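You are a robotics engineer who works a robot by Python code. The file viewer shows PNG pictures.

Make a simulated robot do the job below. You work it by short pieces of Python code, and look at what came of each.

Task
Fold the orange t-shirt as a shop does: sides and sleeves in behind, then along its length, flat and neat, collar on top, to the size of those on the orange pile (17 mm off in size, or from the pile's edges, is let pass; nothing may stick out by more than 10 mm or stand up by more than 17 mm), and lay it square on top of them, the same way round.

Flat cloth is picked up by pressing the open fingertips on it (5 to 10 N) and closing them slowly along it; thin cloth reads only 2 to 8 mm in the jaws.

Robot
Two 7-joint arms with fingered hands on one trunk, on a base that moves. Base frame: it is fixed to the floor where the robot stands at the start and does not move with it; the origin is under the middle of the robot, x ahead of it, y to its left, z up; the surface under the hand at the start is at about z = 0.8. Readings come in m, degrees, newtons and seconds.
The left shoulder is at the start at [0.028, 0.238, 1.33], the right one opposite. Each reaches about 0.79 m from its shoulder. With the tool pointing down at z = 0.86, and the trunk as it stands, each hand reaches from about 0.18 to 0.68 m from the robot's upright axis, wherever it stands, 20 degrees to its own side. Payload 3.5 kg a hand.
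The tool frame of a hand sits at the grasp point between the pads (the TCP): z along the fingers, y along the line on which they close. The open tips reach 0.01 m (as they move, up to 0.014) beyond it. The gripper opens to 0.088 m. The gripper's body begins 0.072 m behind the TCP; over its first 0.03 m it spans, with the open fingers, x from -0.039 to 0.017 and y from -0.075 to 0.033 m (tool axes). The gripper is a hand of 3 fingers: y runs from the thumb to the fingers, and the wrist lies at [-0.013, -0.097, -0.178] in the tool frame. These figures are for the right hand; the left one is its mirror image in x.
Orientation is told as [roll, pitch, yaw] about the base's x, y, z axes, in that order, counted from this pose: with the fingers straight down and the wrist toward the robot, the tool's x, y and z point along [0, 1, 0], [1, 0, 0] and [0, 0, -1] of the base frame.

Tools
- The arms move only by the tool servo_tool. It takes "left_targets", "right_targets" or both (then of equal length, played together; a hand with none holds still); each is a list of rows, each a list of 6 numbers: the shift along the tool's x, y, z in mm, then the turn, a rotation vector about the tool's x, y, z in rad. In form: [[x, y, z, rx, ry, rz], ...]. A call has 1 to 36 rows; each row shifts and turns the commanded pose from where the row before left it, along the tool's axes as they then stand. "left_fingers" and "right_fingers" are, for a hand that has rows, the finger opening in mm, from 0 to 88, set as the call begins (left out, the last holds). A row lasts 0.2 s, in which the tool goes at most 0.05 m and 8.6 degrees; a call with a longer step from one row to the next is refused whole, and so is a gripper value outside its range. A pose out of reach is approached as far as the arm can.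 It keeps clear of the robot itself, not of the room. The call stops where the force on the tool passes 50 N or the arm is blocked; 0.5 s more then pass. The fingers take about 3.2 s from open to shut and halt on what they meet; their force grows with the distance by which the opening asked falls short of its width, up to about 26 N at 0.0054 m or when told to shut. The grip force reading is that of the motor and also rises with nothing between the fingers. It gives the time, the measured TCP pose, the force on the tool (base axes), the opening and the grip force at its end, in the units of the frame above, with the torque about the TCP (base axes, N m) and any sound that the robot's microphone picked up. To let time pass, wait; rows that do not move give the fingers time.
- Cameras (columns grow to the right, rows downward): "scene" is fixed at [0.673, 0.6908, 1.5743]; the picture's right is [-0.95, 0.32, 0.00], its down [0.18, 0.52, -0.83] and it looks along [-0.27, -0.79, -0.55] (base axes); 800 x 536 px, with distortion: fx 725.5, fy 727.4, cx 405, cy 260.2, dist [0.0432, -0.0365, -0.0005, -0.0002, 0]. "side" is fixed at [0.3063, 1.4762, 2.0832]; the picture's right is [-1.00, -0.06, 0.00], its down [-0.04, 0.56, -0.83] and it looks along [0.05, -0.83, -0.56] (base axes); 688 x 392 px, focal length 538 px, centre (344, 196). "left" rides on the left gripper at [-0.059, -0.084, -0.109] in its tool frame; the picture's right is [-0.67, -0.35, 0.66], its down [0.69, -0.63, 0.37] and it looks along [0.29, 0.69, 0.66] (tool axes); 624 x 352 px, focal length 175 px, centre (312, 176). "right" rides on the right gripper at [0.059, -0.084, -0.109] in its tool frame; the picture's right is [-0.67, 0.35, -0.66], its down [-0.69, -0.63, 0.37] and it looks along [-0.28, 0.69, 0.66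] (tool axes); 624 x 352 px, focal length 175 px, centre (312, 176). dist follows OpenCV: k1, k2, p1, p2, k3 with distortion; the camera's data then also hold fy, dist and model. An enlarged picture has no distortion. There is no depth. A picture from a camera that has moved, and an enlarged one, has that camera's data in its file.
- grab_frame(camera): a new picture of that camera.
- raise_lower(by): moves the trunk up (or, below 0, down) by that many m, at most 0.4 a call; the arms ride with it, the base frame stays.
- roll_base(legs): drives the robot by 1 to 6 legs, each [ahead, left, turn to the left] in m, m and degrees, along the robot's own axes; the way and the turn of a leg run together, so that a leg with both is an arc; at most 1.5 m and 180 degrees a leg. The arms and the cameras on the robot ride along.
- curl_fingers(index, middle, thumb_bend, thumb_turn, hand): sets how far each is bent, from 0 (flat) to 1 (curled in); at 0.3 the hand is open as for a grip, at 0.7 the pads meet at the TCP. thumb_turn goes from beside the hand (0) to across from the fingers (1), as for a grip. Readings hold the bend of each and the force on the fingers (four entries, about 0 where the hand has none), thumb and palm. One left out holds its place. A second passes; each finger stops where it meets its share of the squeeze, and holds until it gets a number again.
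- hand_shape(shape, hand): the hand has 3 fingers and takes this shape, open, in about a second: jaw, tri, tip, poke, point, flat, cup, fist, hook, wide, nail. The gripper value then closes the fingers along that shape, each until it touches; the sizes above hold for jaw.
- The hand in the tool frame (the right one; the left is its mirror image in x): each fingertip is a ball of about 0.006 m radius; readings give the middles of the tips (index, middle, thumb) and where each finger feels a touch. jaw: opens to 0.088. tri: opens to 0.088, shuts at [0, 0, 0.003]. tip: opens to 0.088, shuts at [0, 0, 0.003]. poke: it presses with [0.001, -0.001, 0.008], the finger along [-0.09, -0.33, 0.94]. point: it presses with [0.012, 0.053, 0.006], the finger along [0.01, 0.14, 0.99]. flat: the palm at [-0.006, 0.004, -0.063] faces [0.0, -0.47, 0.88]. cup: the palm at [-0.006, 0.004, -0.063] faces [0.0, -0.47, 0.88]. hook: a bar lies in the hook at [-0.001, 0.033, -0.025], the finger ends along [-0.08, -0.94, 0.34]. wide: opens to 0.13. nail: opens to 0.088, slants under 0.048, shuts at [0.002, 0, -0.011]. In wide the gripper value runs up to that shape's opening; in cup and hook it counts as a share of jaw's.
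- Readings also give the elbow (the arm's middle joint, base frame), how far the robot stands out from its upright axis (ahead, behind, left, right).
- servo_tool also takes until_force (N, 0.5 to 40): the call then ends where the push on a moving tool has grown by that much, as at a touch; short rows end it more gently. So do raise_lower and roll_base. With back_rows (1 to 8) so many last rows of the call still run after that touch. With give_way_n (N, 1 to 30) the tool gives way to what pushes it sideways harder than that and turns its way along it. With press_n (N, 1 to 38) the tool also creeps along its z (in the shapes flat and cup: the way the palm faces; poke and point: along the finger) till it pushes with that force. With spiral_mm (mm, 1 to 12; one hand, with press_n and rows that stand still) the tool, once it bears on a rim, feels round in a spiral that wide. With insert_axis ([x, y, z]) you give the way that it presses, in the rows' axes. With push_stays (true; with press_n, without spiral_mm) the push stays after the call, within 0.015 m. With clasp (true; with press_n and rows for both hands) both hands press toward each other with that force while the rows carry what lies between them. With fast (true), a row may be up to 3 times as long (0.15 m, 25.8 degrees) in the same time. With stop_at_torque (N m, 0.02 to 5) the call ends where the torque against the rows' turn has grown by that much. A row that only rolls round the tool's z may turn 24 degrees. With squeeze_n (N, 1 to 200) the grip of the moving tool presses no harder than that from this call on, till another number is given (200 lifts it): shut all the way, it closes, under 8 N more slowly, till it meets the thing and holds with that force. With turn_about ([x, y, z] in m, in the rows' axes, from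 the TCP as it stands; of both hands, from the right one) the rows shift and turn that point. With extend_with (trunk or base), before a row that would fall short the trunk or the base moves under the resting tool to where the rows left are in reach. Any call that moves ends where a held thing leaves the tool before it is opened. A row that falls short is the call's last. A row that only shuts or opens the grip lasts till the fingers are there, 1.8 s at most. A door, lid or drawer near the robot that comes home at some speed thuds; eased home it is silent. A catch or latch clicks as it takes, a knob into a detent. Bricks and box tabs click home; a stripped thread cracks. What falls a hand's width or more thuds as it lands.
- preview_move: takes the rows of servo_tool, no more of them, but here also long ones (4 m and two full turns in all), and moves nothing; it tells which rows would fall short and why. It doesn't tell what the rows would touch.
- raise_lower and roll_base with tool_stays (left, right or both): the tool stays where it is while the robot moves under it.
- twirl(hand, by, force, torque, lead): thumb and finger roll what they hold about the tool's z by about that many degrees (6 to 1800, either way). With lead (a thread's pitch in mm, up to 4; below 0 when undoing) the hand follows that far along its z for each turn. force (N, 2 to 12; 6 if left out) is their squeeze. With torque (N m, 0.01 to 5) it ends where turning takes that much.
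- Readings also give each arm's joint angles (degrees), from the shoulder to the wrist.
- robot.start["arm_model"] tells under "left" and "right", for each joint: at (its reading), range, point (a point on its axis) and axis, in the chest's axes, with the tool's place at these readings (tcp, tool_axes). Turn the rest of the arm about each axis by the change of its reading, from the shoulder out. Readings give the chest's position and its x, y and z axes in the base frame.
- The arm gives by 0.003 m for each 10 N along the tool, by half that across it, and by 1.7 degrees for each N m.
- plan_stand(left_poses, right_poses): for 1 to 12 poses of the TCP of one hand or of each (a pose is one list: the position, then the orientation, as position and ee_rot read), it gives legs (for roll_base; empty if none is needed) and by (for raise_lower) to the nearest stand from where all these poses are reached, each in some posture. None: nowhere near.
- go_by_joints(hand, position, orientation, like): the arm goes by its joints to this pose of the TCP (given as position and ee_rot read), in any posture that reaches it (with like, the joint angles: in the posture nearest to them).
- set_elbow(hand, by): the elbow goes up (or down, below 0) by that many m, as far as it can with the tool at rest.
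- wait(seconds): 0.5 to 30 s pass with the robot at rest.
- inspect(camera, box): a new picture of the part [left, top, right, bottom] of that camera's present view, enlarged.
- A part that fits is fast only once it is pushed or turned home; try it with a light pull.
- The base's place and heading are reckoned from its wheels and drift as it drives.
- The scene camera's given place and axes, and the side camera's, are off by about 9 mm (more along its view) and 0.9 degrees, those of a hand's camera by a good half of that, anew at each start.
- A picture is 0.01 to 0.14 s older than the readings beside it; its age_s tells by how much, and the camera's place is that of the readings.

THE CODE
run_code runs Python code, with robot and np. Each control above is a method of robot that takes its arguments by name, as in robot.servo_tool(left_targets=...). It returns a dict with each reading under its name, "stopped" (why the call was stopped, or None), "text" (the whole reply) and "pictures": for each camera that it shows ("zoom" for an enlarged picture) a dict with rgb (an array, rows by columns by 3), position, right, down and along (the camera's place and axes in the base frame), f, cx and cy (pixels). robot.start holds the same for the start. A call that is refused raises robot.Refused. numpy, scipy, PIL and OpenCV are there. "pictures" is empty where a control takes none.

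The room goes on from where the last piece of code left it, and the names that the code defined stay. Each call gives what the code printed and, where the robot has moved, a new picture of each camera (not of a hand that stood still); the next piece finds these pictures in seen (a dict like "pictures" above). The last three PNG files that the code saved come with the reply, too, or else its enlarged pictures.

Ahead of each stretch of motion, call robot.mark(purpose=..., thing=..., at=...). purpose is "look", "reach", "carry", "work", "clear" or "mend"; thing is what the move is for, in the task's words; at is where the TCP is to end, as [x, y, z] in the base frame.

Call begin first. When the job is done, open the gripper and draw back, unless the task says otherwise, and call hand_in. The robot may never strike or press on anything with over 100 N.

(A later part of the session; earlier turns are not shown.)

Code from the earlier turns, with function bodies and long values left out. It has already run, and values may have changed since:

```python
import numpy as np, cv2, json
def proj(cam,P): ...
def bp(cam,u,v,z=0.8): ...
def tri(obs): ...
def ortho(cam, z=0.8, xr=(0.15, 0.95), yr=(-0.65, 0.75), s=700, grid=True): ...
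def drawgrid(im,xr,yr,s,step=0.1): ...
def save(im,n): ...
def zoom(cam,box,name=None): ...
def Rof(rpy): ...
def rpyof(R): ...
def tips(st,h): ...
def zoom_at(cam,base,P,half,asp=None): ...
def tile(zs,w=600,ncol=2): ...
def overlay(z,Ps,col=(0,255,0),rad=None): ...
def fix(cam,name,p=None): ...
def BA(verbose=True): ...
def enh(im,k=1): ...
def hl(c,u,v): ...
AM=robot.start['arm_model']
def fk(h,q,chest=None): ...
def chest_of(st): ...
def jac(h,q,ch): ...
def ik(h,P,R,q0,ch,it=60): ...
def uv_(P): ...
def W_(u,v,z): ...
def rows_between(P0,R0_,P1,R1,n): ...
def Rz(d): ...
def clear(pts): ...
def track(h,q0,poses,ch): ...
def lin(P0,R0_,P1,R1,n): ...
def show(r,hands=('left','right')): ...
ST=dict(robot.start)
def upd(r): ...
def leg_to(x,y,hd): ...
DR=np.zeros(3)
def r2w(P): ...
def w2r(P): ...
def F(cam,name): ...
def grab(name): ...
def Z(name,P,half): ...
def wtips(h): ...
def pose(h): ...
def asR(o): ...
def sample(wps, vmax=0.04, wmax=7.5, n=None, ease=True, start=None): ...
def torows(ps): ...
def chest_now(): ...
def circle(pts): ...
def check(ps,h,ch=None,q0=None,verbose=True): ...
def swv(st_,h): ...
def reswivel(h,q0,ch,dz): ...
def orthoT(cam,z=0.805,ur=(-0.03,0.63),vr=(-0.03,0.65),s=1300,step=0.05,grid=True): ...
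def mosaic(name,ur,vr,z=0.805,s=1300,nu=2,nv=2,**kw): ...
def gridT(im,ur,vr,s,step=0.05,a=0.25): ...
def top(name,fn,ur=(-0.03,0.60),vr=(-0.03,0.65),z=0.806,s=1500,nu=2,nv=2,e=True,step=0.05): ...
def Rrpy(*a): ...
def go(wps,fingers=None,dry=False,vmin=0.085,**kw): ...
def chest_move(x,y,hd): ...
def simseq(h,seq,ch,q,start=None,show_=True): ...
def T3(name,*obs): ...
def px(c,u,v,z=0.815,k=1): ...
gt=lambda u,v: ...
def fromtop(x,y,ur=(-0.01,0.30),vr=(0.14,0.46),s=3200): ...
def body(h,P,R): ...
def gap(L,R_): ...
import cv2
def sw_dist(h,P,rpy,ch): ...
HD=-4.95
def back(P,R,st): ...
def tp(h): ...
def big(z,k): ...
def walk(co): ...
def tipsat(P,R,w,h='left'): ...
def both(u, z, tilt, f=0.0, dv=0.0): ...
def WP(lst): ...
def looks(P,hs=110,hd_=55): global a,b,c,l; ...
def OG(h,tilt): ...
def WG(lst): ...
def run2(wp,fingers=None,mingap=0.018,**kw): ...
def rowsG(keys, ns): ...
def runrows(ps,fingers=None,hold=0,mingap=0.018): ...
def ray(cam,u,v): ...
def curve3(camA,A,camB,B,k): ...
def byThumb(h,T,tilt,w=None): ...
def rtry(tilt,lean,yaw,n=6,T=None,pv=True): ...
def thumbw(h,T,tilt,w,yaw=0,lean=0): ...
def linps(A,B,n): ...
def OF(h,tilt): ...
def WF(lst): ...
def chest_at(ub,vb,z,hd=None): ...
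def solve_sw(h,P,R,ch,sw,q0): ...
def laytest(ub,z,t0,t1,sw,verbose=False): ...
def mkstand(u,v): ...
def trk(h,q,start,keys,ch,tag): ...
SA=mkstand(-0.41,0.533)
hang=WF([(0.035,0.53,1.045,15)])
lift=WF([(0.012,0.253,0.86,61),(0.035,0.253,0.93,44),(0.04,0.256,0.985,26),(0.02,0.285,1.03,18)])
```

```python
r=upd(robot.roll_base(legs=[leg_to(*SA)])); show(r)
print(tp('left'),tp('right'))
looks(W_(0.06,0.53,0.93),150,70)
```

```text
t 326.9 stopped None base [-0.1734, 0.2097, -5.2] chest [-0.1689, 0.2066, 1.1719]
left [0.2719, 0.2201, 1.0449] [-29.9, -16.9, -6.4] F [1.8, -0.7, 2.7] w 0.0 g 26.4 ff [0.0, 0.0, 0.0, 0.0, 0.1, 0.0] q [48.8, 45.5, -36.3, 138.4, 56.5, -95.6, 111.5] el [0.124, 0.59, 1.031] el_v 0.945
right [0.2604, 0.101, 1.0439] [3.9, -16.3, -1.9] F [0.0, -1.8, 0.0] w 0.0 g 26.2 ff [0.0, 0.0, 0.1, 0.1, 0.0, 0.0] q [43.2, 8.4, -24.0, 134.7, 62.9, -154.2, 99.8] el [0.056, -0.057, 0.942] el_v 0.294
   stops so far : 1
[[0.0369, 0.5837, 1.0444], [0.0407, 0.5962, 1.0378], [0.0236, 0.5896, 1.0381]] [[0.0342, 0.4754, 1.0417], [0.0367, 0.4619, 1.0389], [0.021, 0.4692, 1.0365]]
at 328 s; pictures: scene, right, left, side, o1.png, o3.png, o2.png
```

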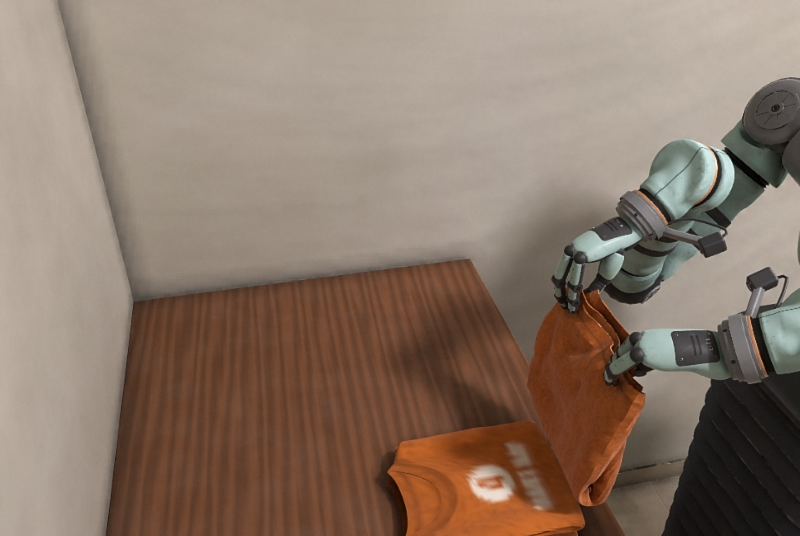

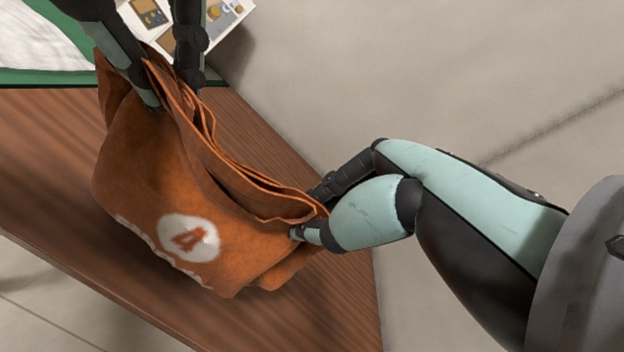

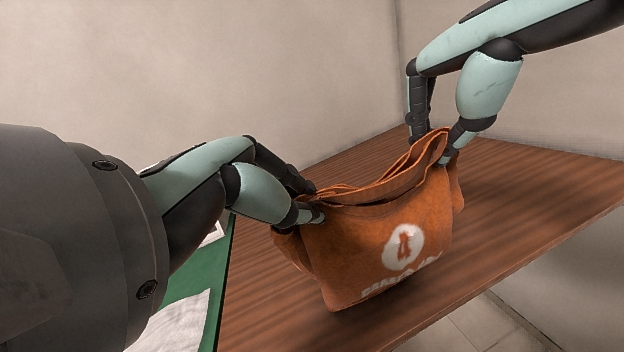

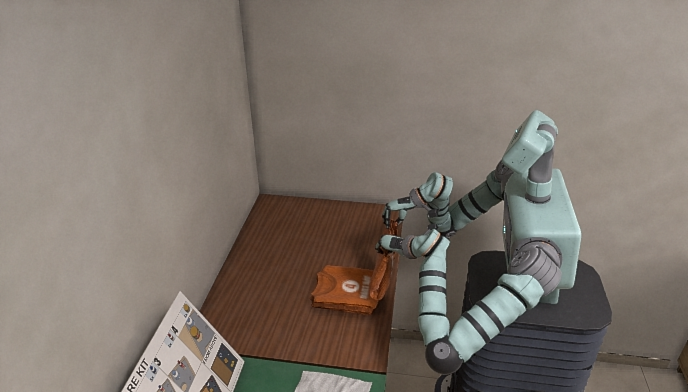

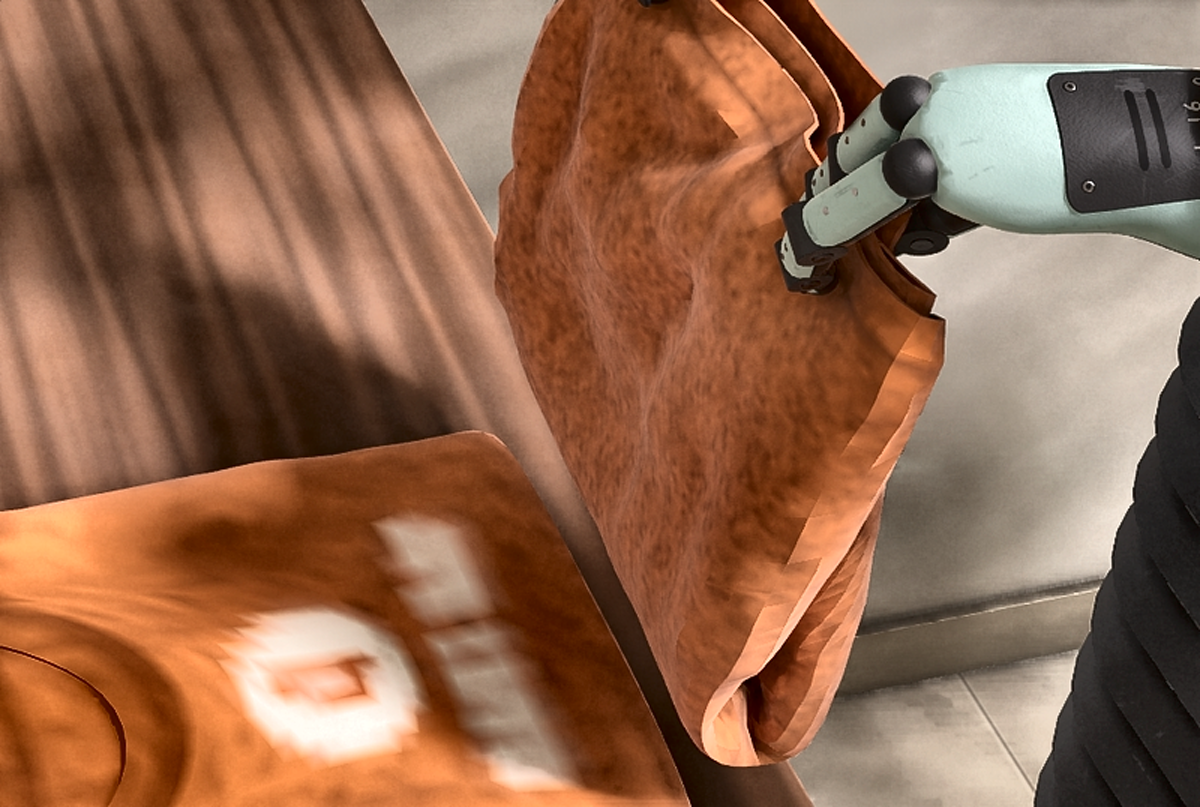

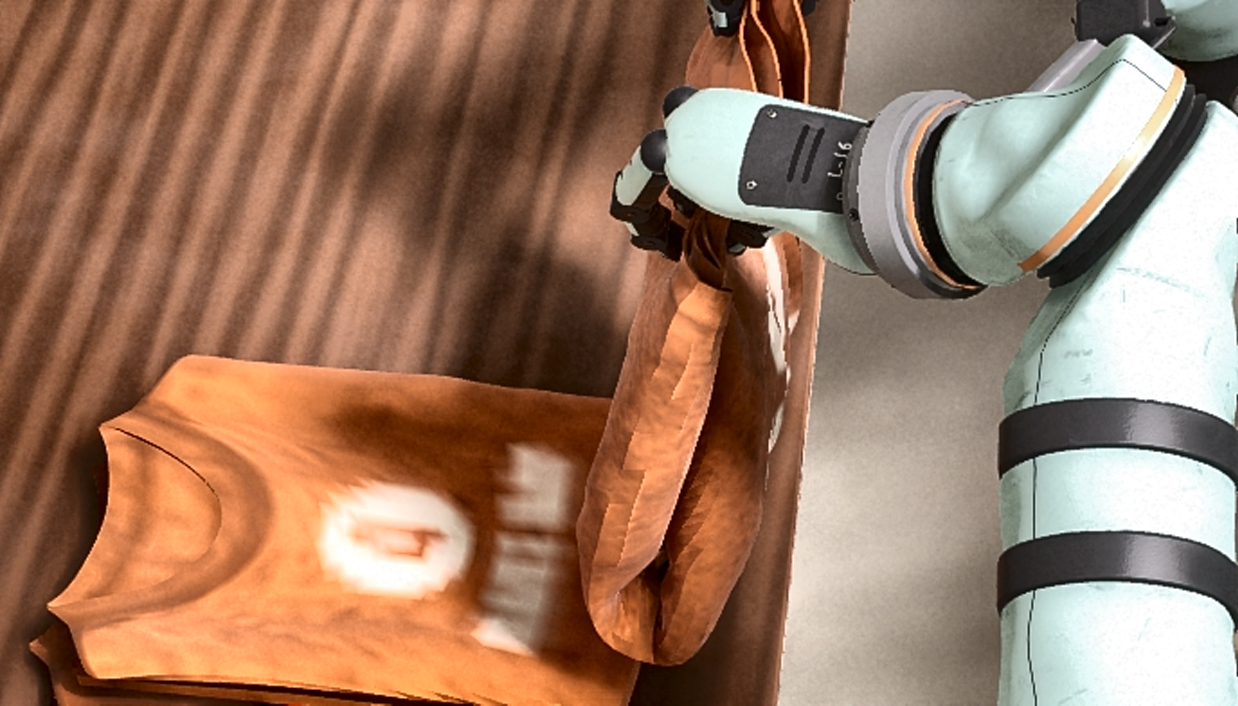

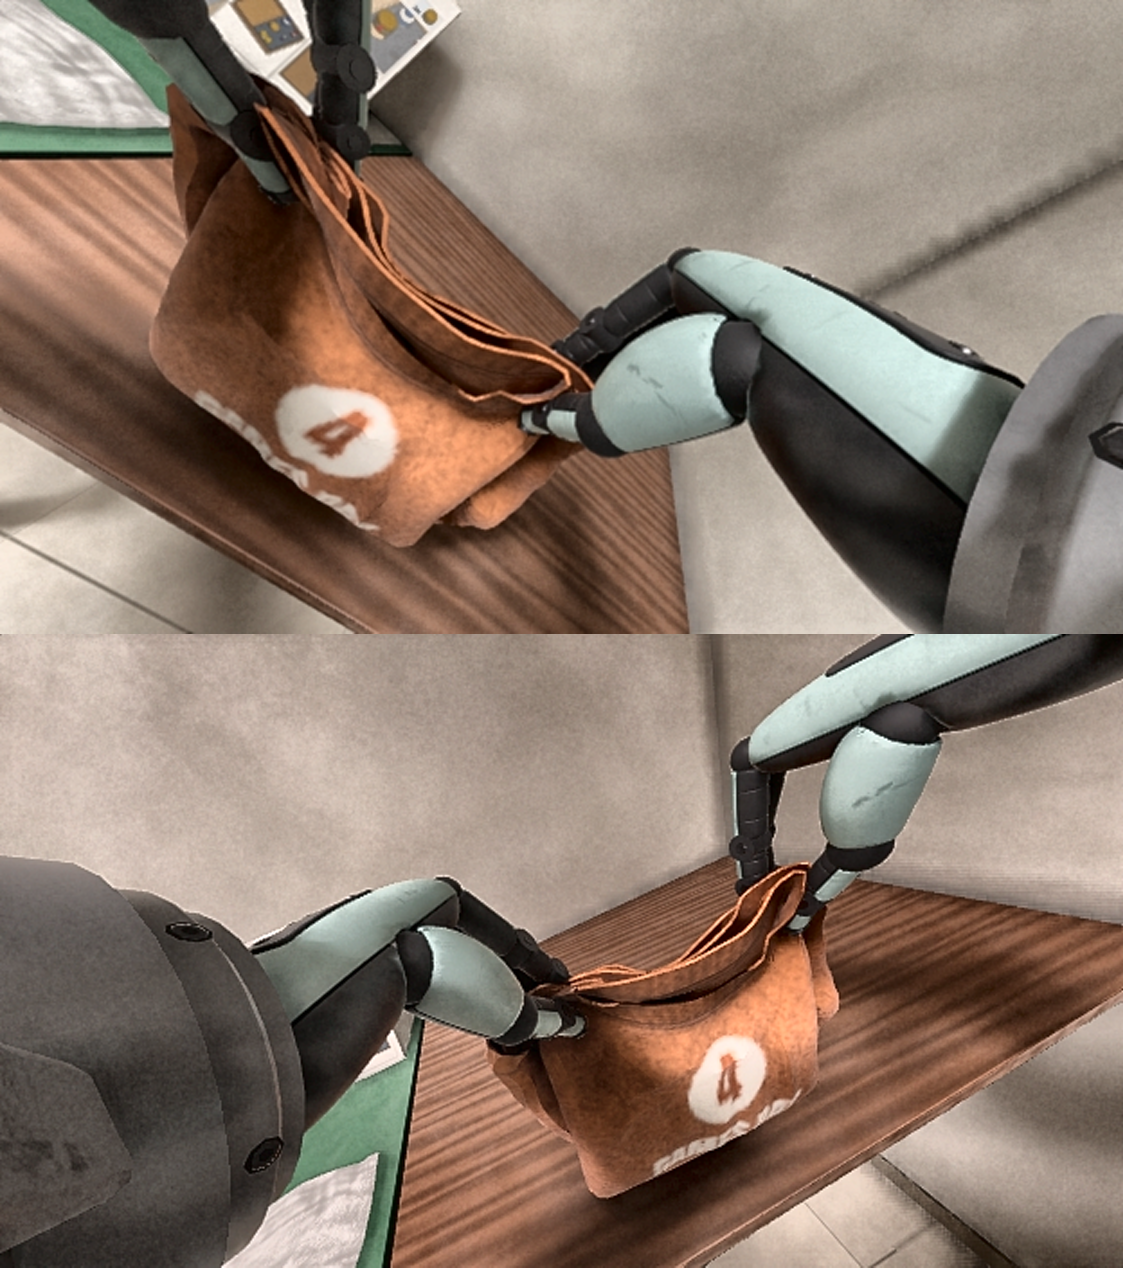

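```python
print(DR)
ims=[]
for nm,hp in (('scene',32),('side',18)):
    row=[]
    for h in ('left','right'):
        z_=Z(nm,pose(h)[0],hp); im=big(z_,1.0); k_=640/im.shape[1]; im=cv2.resize(im,None,fx=k_,fy=k_)
        for p in wtips(h):
            uv,_=proj(z_,p); cv2.circle(im,(int(uv[0]*k_),int(uv[1]*k_)),int(0.0065*z_['f']/_*k_),(0,255,0),1)
        row.append(im)
    ims.append(np.hstack(row))
save(np.vstack(ims),'o1.png')
i2=top('left',None,ur=(-0.06,0.14),vr=(0.25,0.90),z=0.80,s=2000,step=0.02)
i3=top('right',None,ur=(-0.06,0.14),vr=(0.25,0.90),z=0.80,s=2000,step=0.02)
save(np.vstack([i2,i3]),'o2.png')
```

```text
[0.003 0.001 0.   ]
at 330 s; pictures: o1.png, o2.png
```

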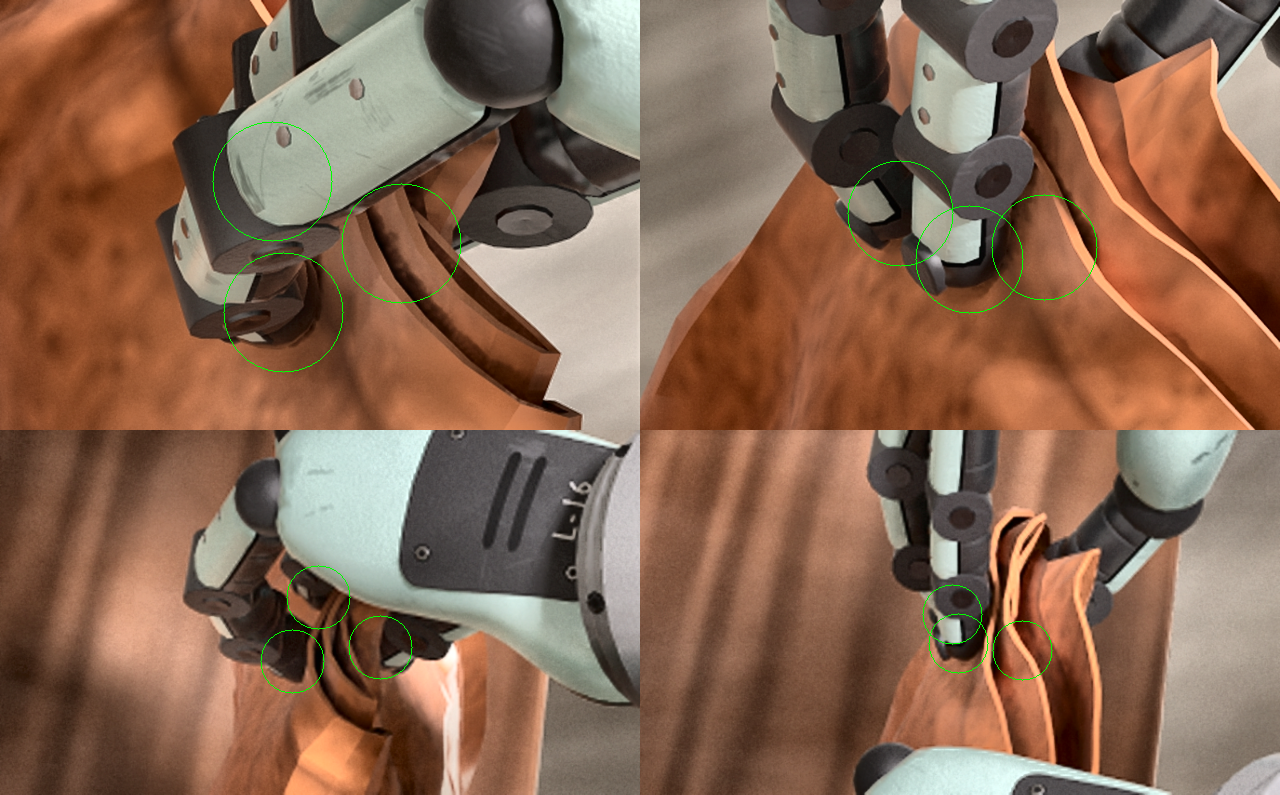

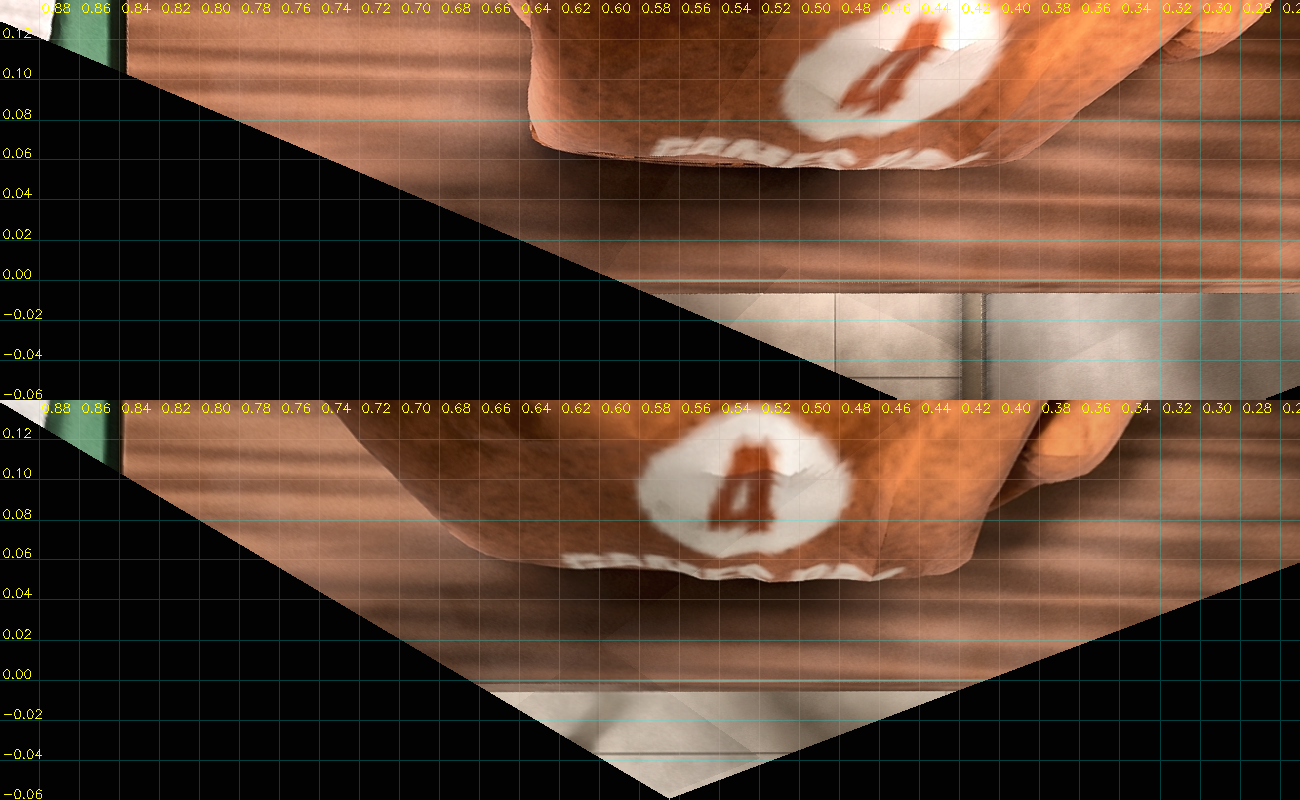

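```python
i1=top('scene',None,ur=(0.0,0.30),vr=(0.39,0.69),z=0.828,s=2400,step=0.02)
i2=top('side',None,ur=(0.0,0.30),vr=(0.39,0.69),z=0.828,s=2400,step=0.02)
save(np.hstack([i1,i2]),'o1.png')
a=Z('scene',W_(0.035,0.60,0.88),50); c=Z('side',W_(0.035,0.60,0.88),25)
save(big(a,1.5),'o2.png'); save(big(c,1.7),'o3.png')
```

```text
at 330 s; pictures: o1.png, o2.png, o3.png
```

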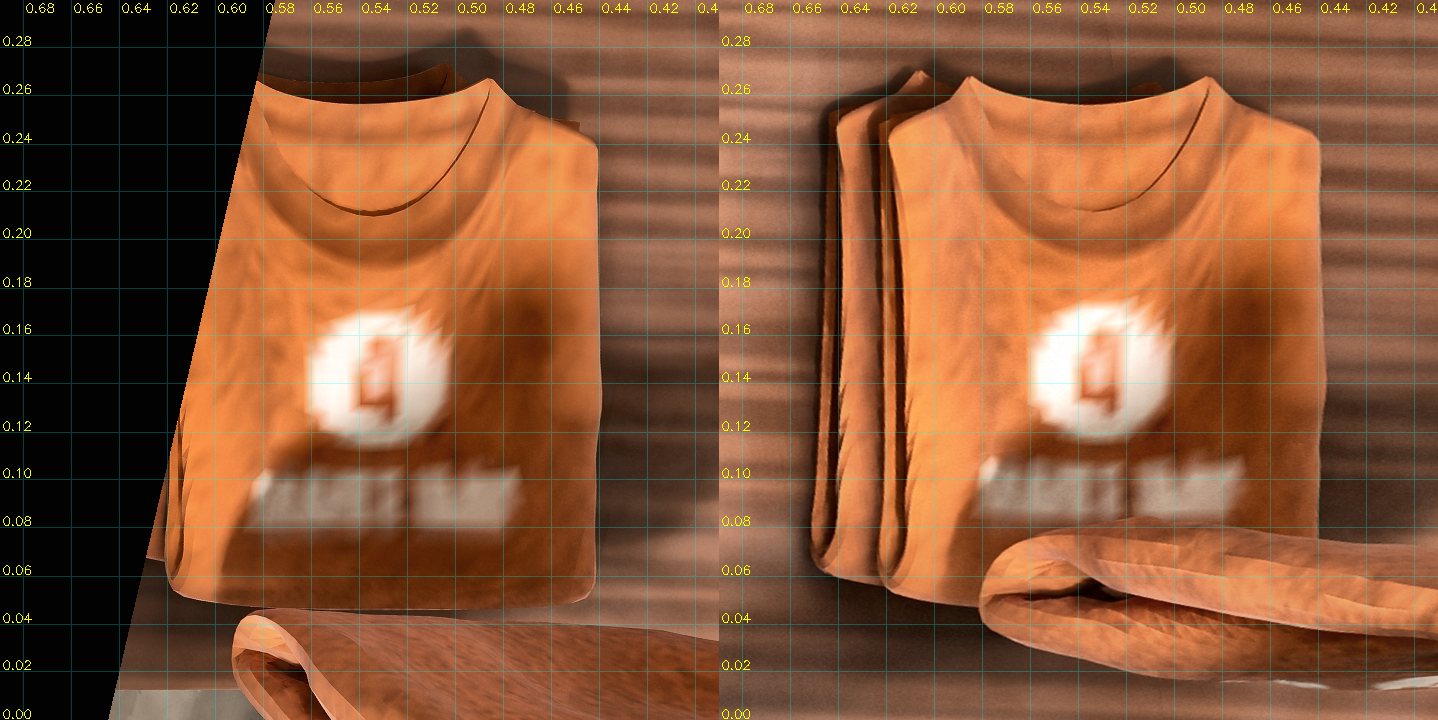

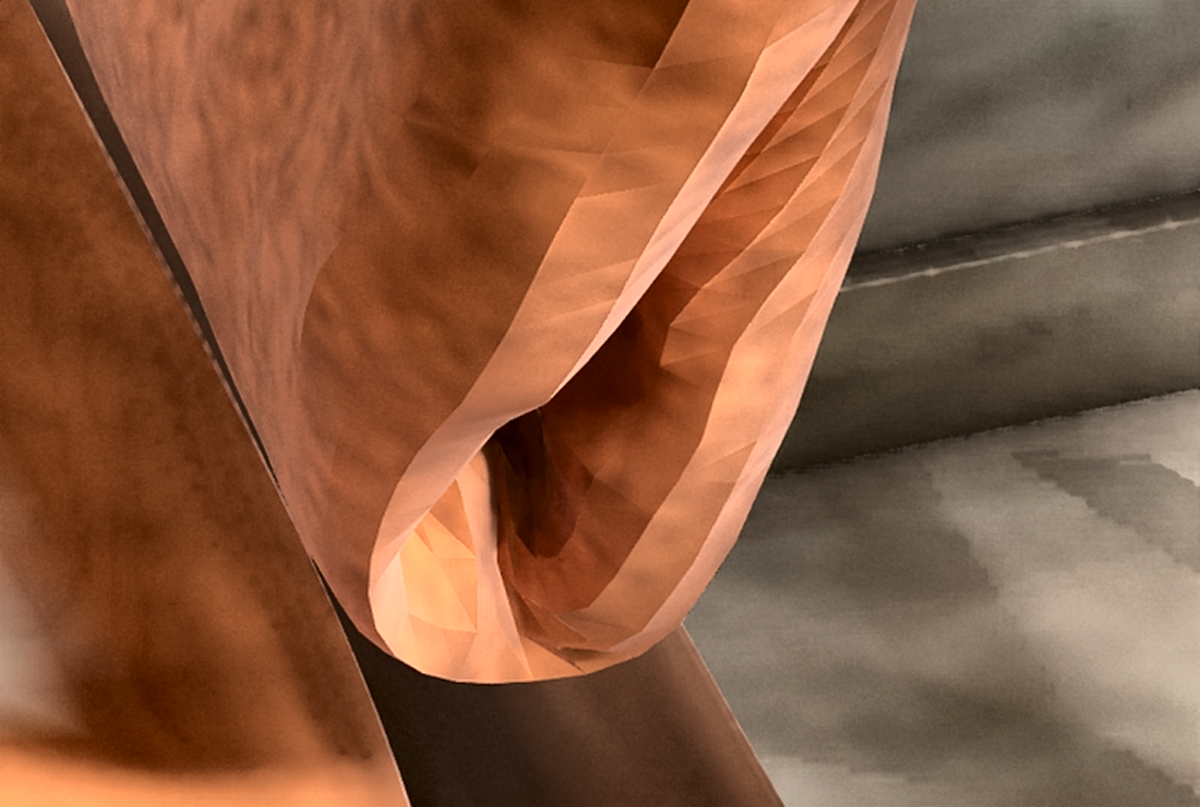

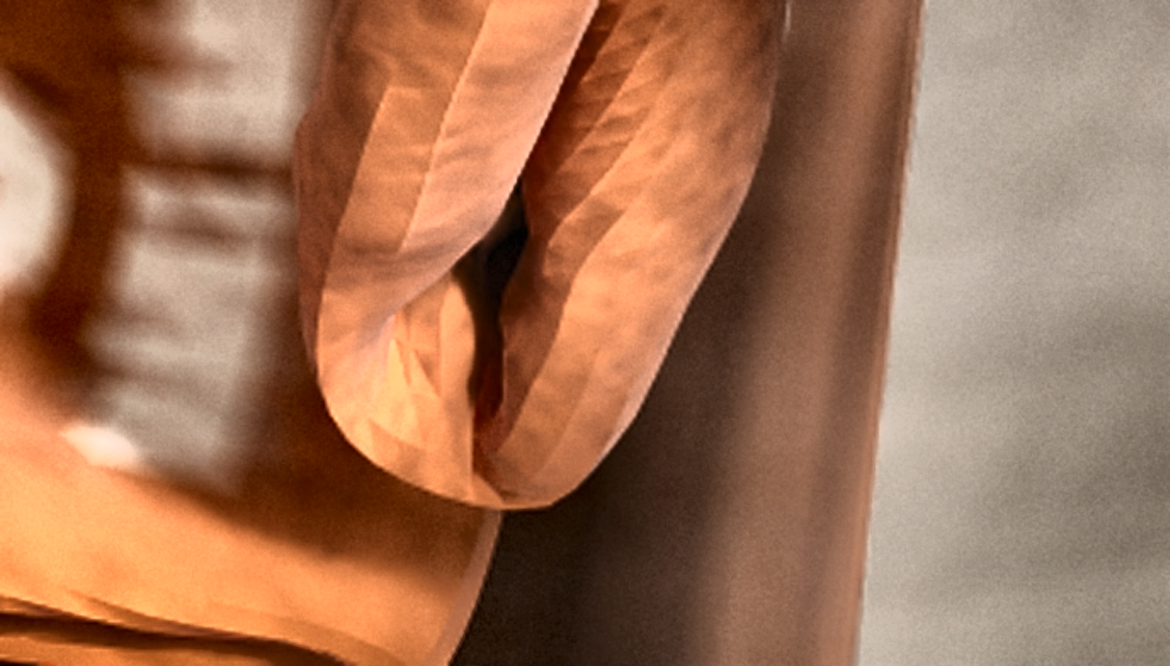

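```python
T3('fold L',(a,530,675,1.5),(c,478,497,1.7)); T3('gap',(a,540,410,1.5),(c,485,235,1.7))
zl=Z('left',W_(0.03,0.53,0.93),130); zr=Z('right',W_(0.03,0.53,0.93),130)
save(big(zl,2),'o1.png'); save(big(zr,2),'o2.png')
```

```text
fold L [0.048 0.616] z 0.8641 [0. 0.]
gap [0.05  0.611] z 0.9035 [0.004 0.004]
at 330 s; pictures: o1.png, o2.png
```

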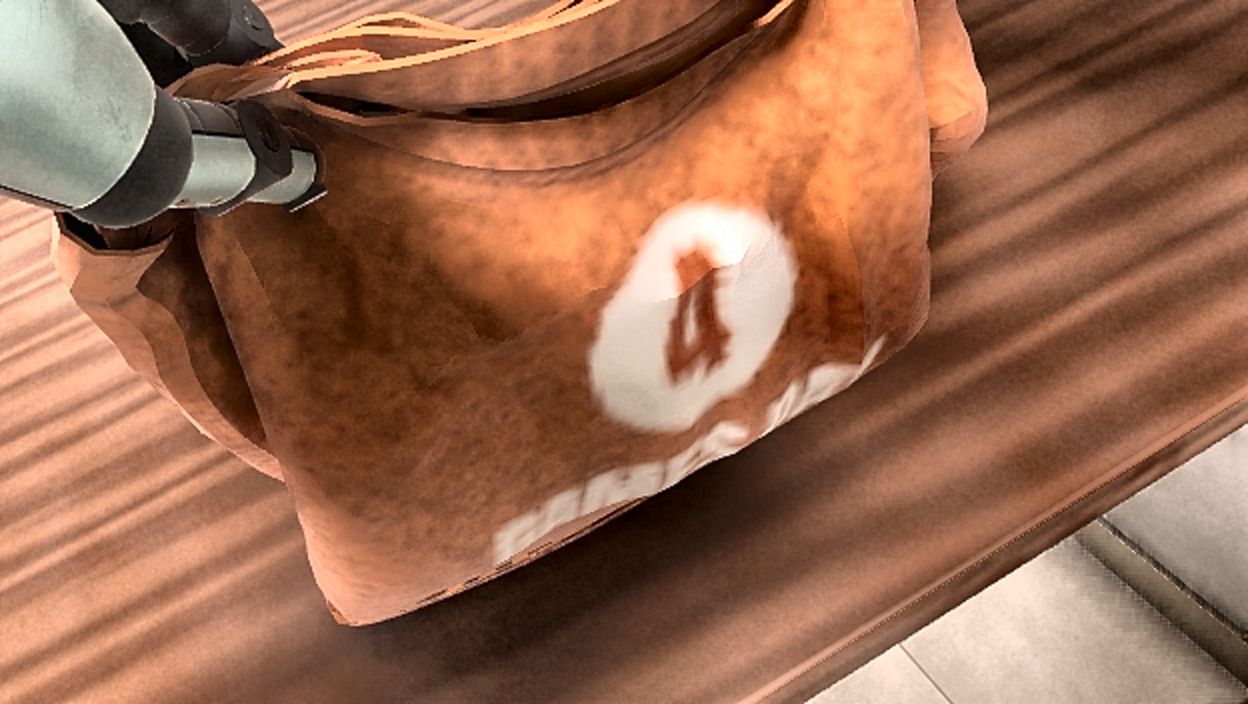

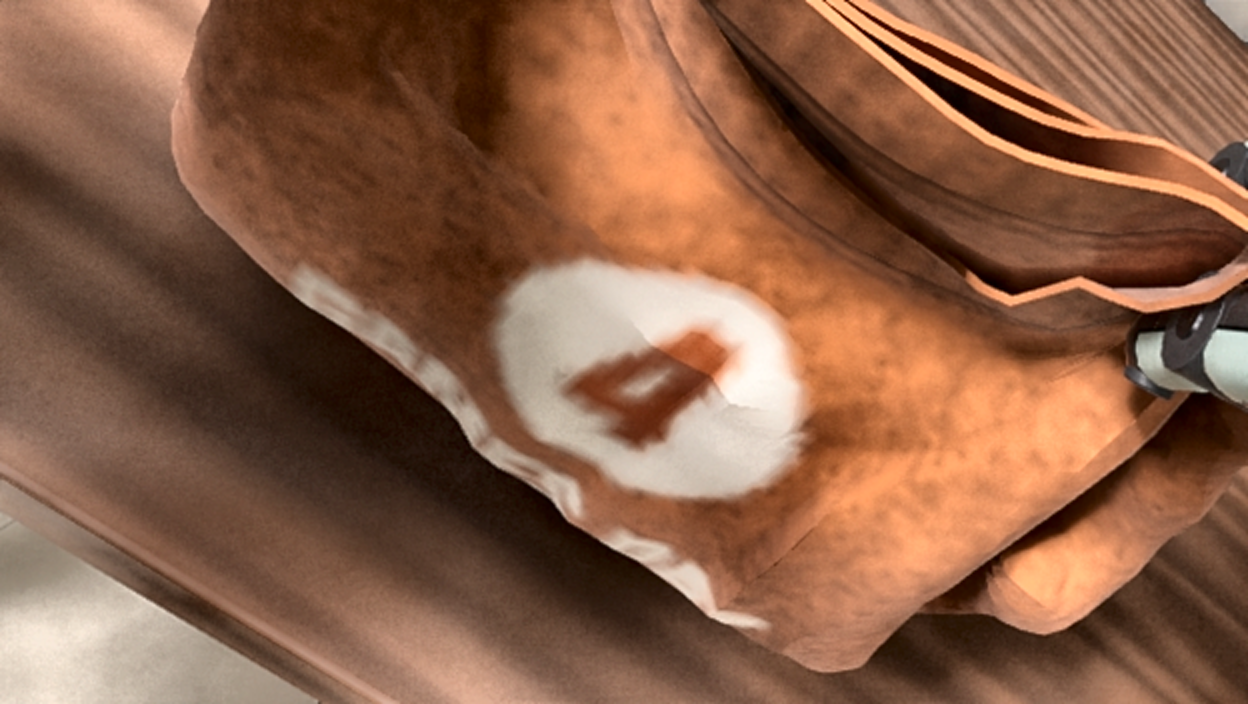

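```python
r=run2(WF([(0.024,0.532,1.015,15),(0.023,0.532,0.988,15)]),vmax=0.015,wmax=4)
looks(W_(0.06,0.54,0.89),130,60)
```

```text
right rows 6 maxerr 0.0001 end q [  38.   20.  -35.  135.   50. -134.   98.] elbow [ 0.035 -0.115  0.936] min elbow v 0.235 worst-case v 0.152 swivel end 34
left rows 6 maxerr 0.0001 end q [ 40.  44. -42. 138.  43. -88. 108.] elbow [0.095 0.599 0.996] min elbow v 0.947 worst-case v 0.481 swivel end -57
gap 0.031 every row is in reach
t 332.5 stopped None base [-0.1735, 0.2096, -5.2] chest [-0.1696, 0.206, 1.1723]
left [0.2613, 0.2207, 0.9884] [-30.0, -16.9, -5.8] F [0.1, 0.4, 2.6] w 0.0 g 25.8 ff [0.0, 0.0, 0.0, 0.0, 0.0, 0.0] q [39.5, 44.0, -41.0, 138.1, 42.7, -88.4, 108.0] el [0.09, 0.596, 0.995] el_v 0.948
right [0.2504, 0.1026, 0.9881] [4.3, -16.2, -1.7] F [0.7, 0.7, 0.8] w 0.0 g 26.4 ff [0.0, 0.0, 0.1, 0.0, 0.1, 0.0] q [38.2, 20.0, -34.8, 135.6, 50.8, -134.5, 98.6] el [0.032, -0.117, 0.937] el_v 0.232
   left joints allow a turn about the tool's z of : [280.0, -40.0]
   right joints allow a turn about the tool's z of : [40.0, -330.0]
   stops so far : 1
at 332 s; pictures: scene, right, left, side, o1.png, o3.png, o2.png
```

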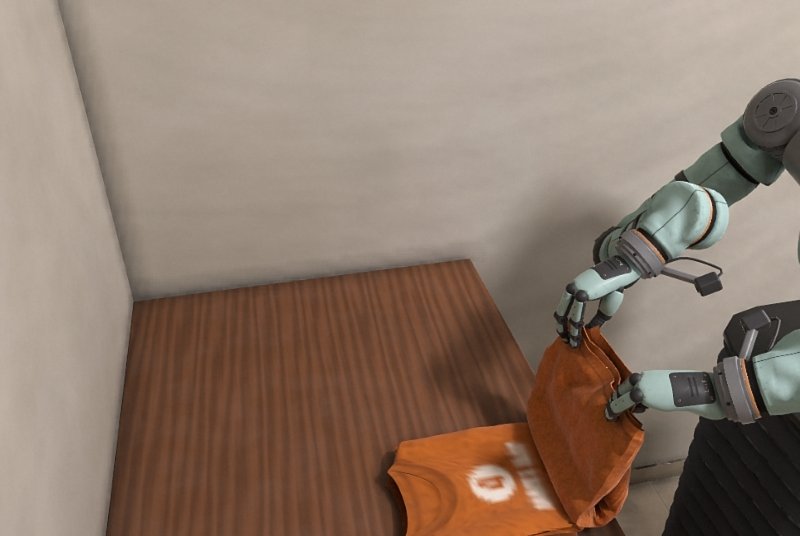

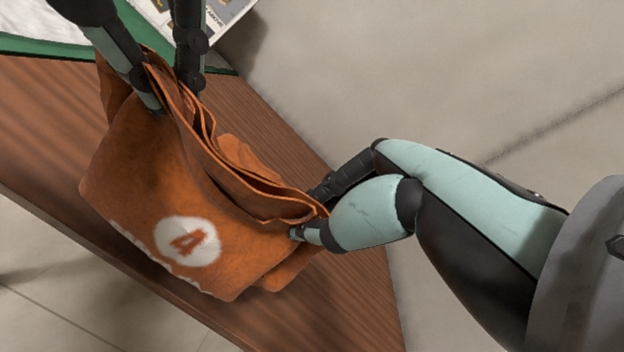

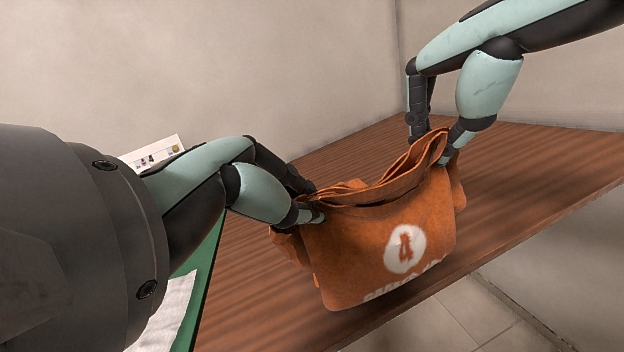

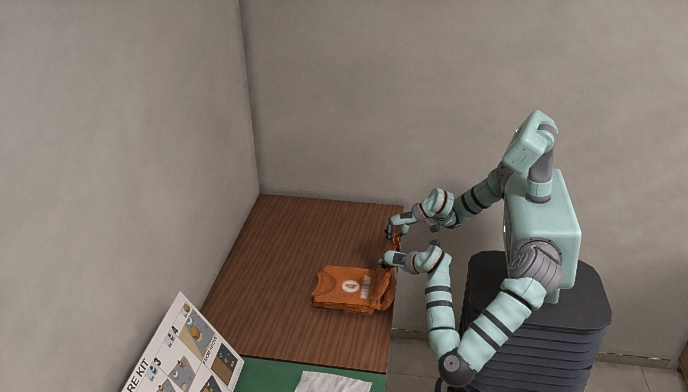

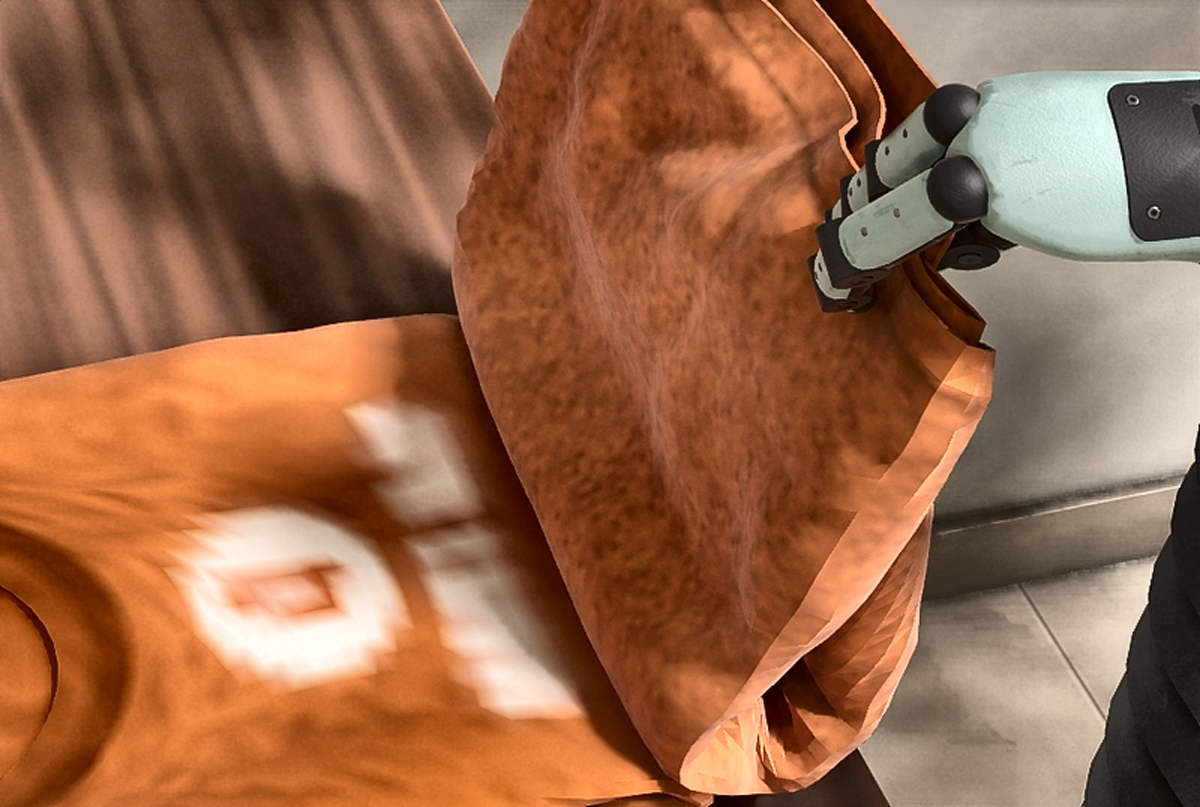

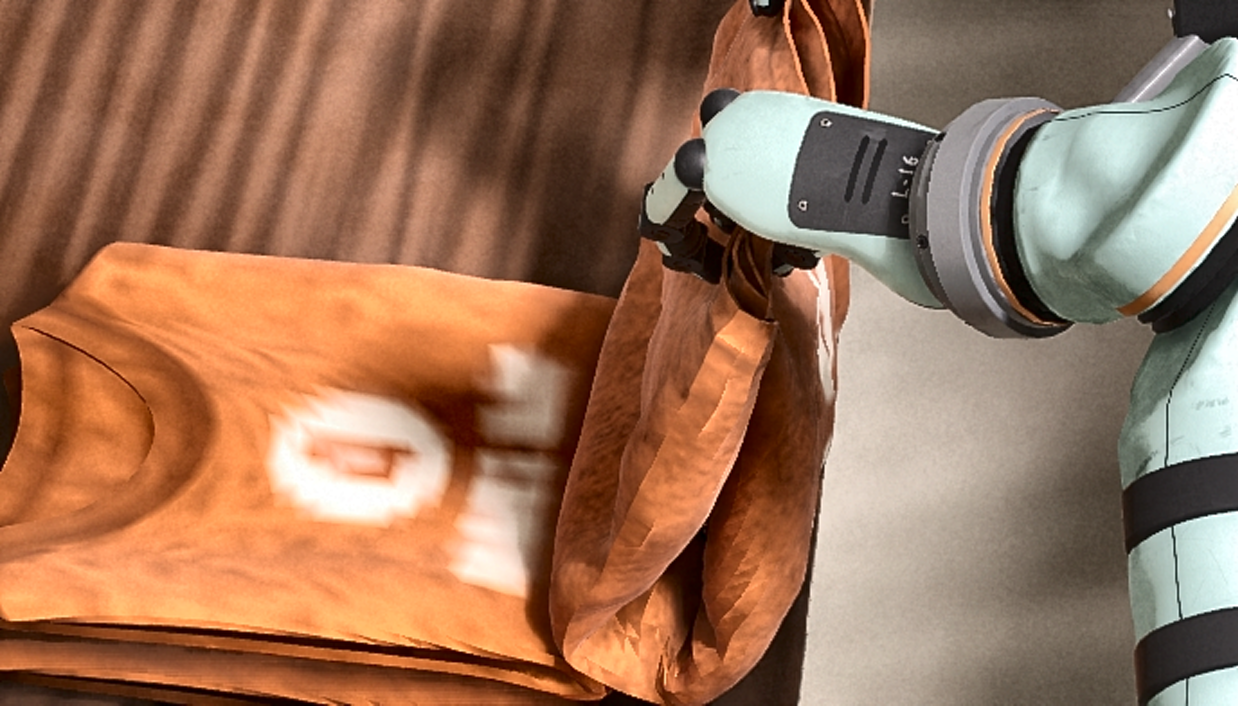

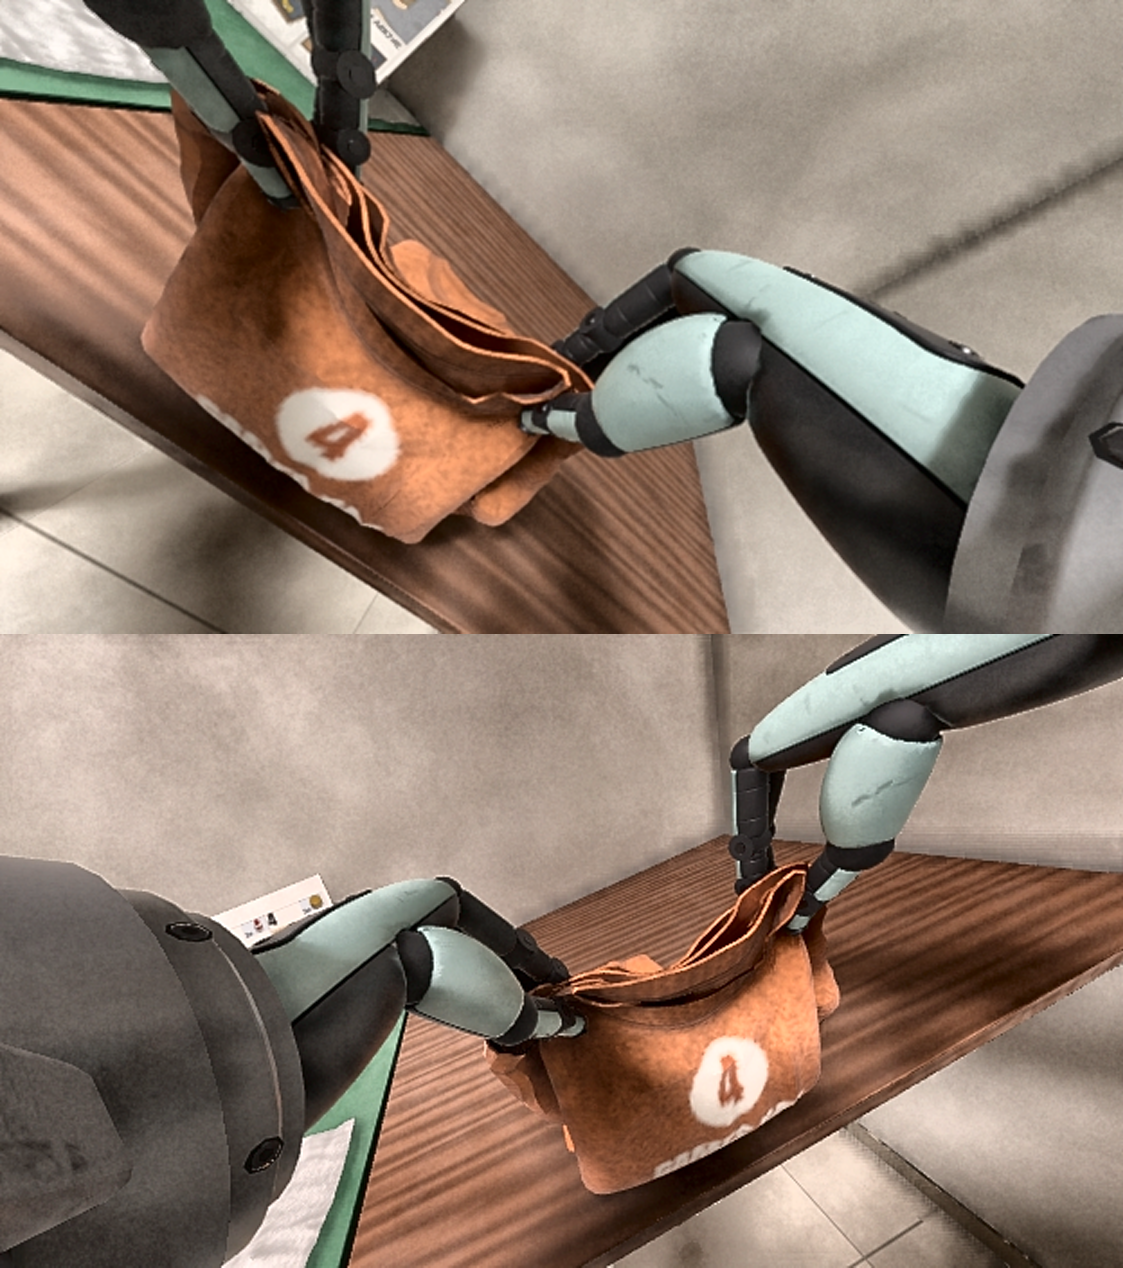

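```python
SB=mkstand(-0.305,0.533); print(leg_to(*SB))
r=upd(robot.roll_base(legs=[leg_to(*SB)])); show(r)
print(tp('left'),tp('right'))
looks(W_(0.11,0.54,0.89),130,60)
```

```text
[0.10665345227486257, -0.006862934397108353, 0.25]
t 334.3 stopped None base [-0.0704, 0.1899, -4.8] chest [-0.0626, 0.1894, 1.1723]
left [0.3675, 0.2058, 0.9882] [-30.0, -16.9, -5.6] F [0.4, -1.1, 3.3] w 0.0 g 25.8 ff [0.0, 0.1, 0.0, 0.0, 0.0, 0.0] q [39.4, 43.9, -41.1, 138.2, 42.6, -88.5, 108.0] el [0.195, 0.58, 0.994] el_v 0.941
right [0.3573, 0.0879, 0.9883] [4.3, -16.2, -1.4] F [0.7, -0.4, 1.0] w 0.0 g 26.2 ff [0.0, 0.0, 0.1, 0.0, 0.0, 0.1] q [38.2, 20.0, -34.8, 135.7, 50.8, -134.7, 98.7] el [0.14, -0.132, 0.937] el_v 0.227
   stops so far : 1
[[0.1335, 0.5777, 0.9877], [0.1371, 0.5903, 0.9811], [0.1201, 0.5834, 0.9814]] [[0.1319, 0.4707, 0.9862], [0.1345, 0.4573, 0.9832], [0.1186, 0.4645, 0.9809]]
at 334 s; pictures: scene, right, left, side, o1.png, o3.png, o2.png
```

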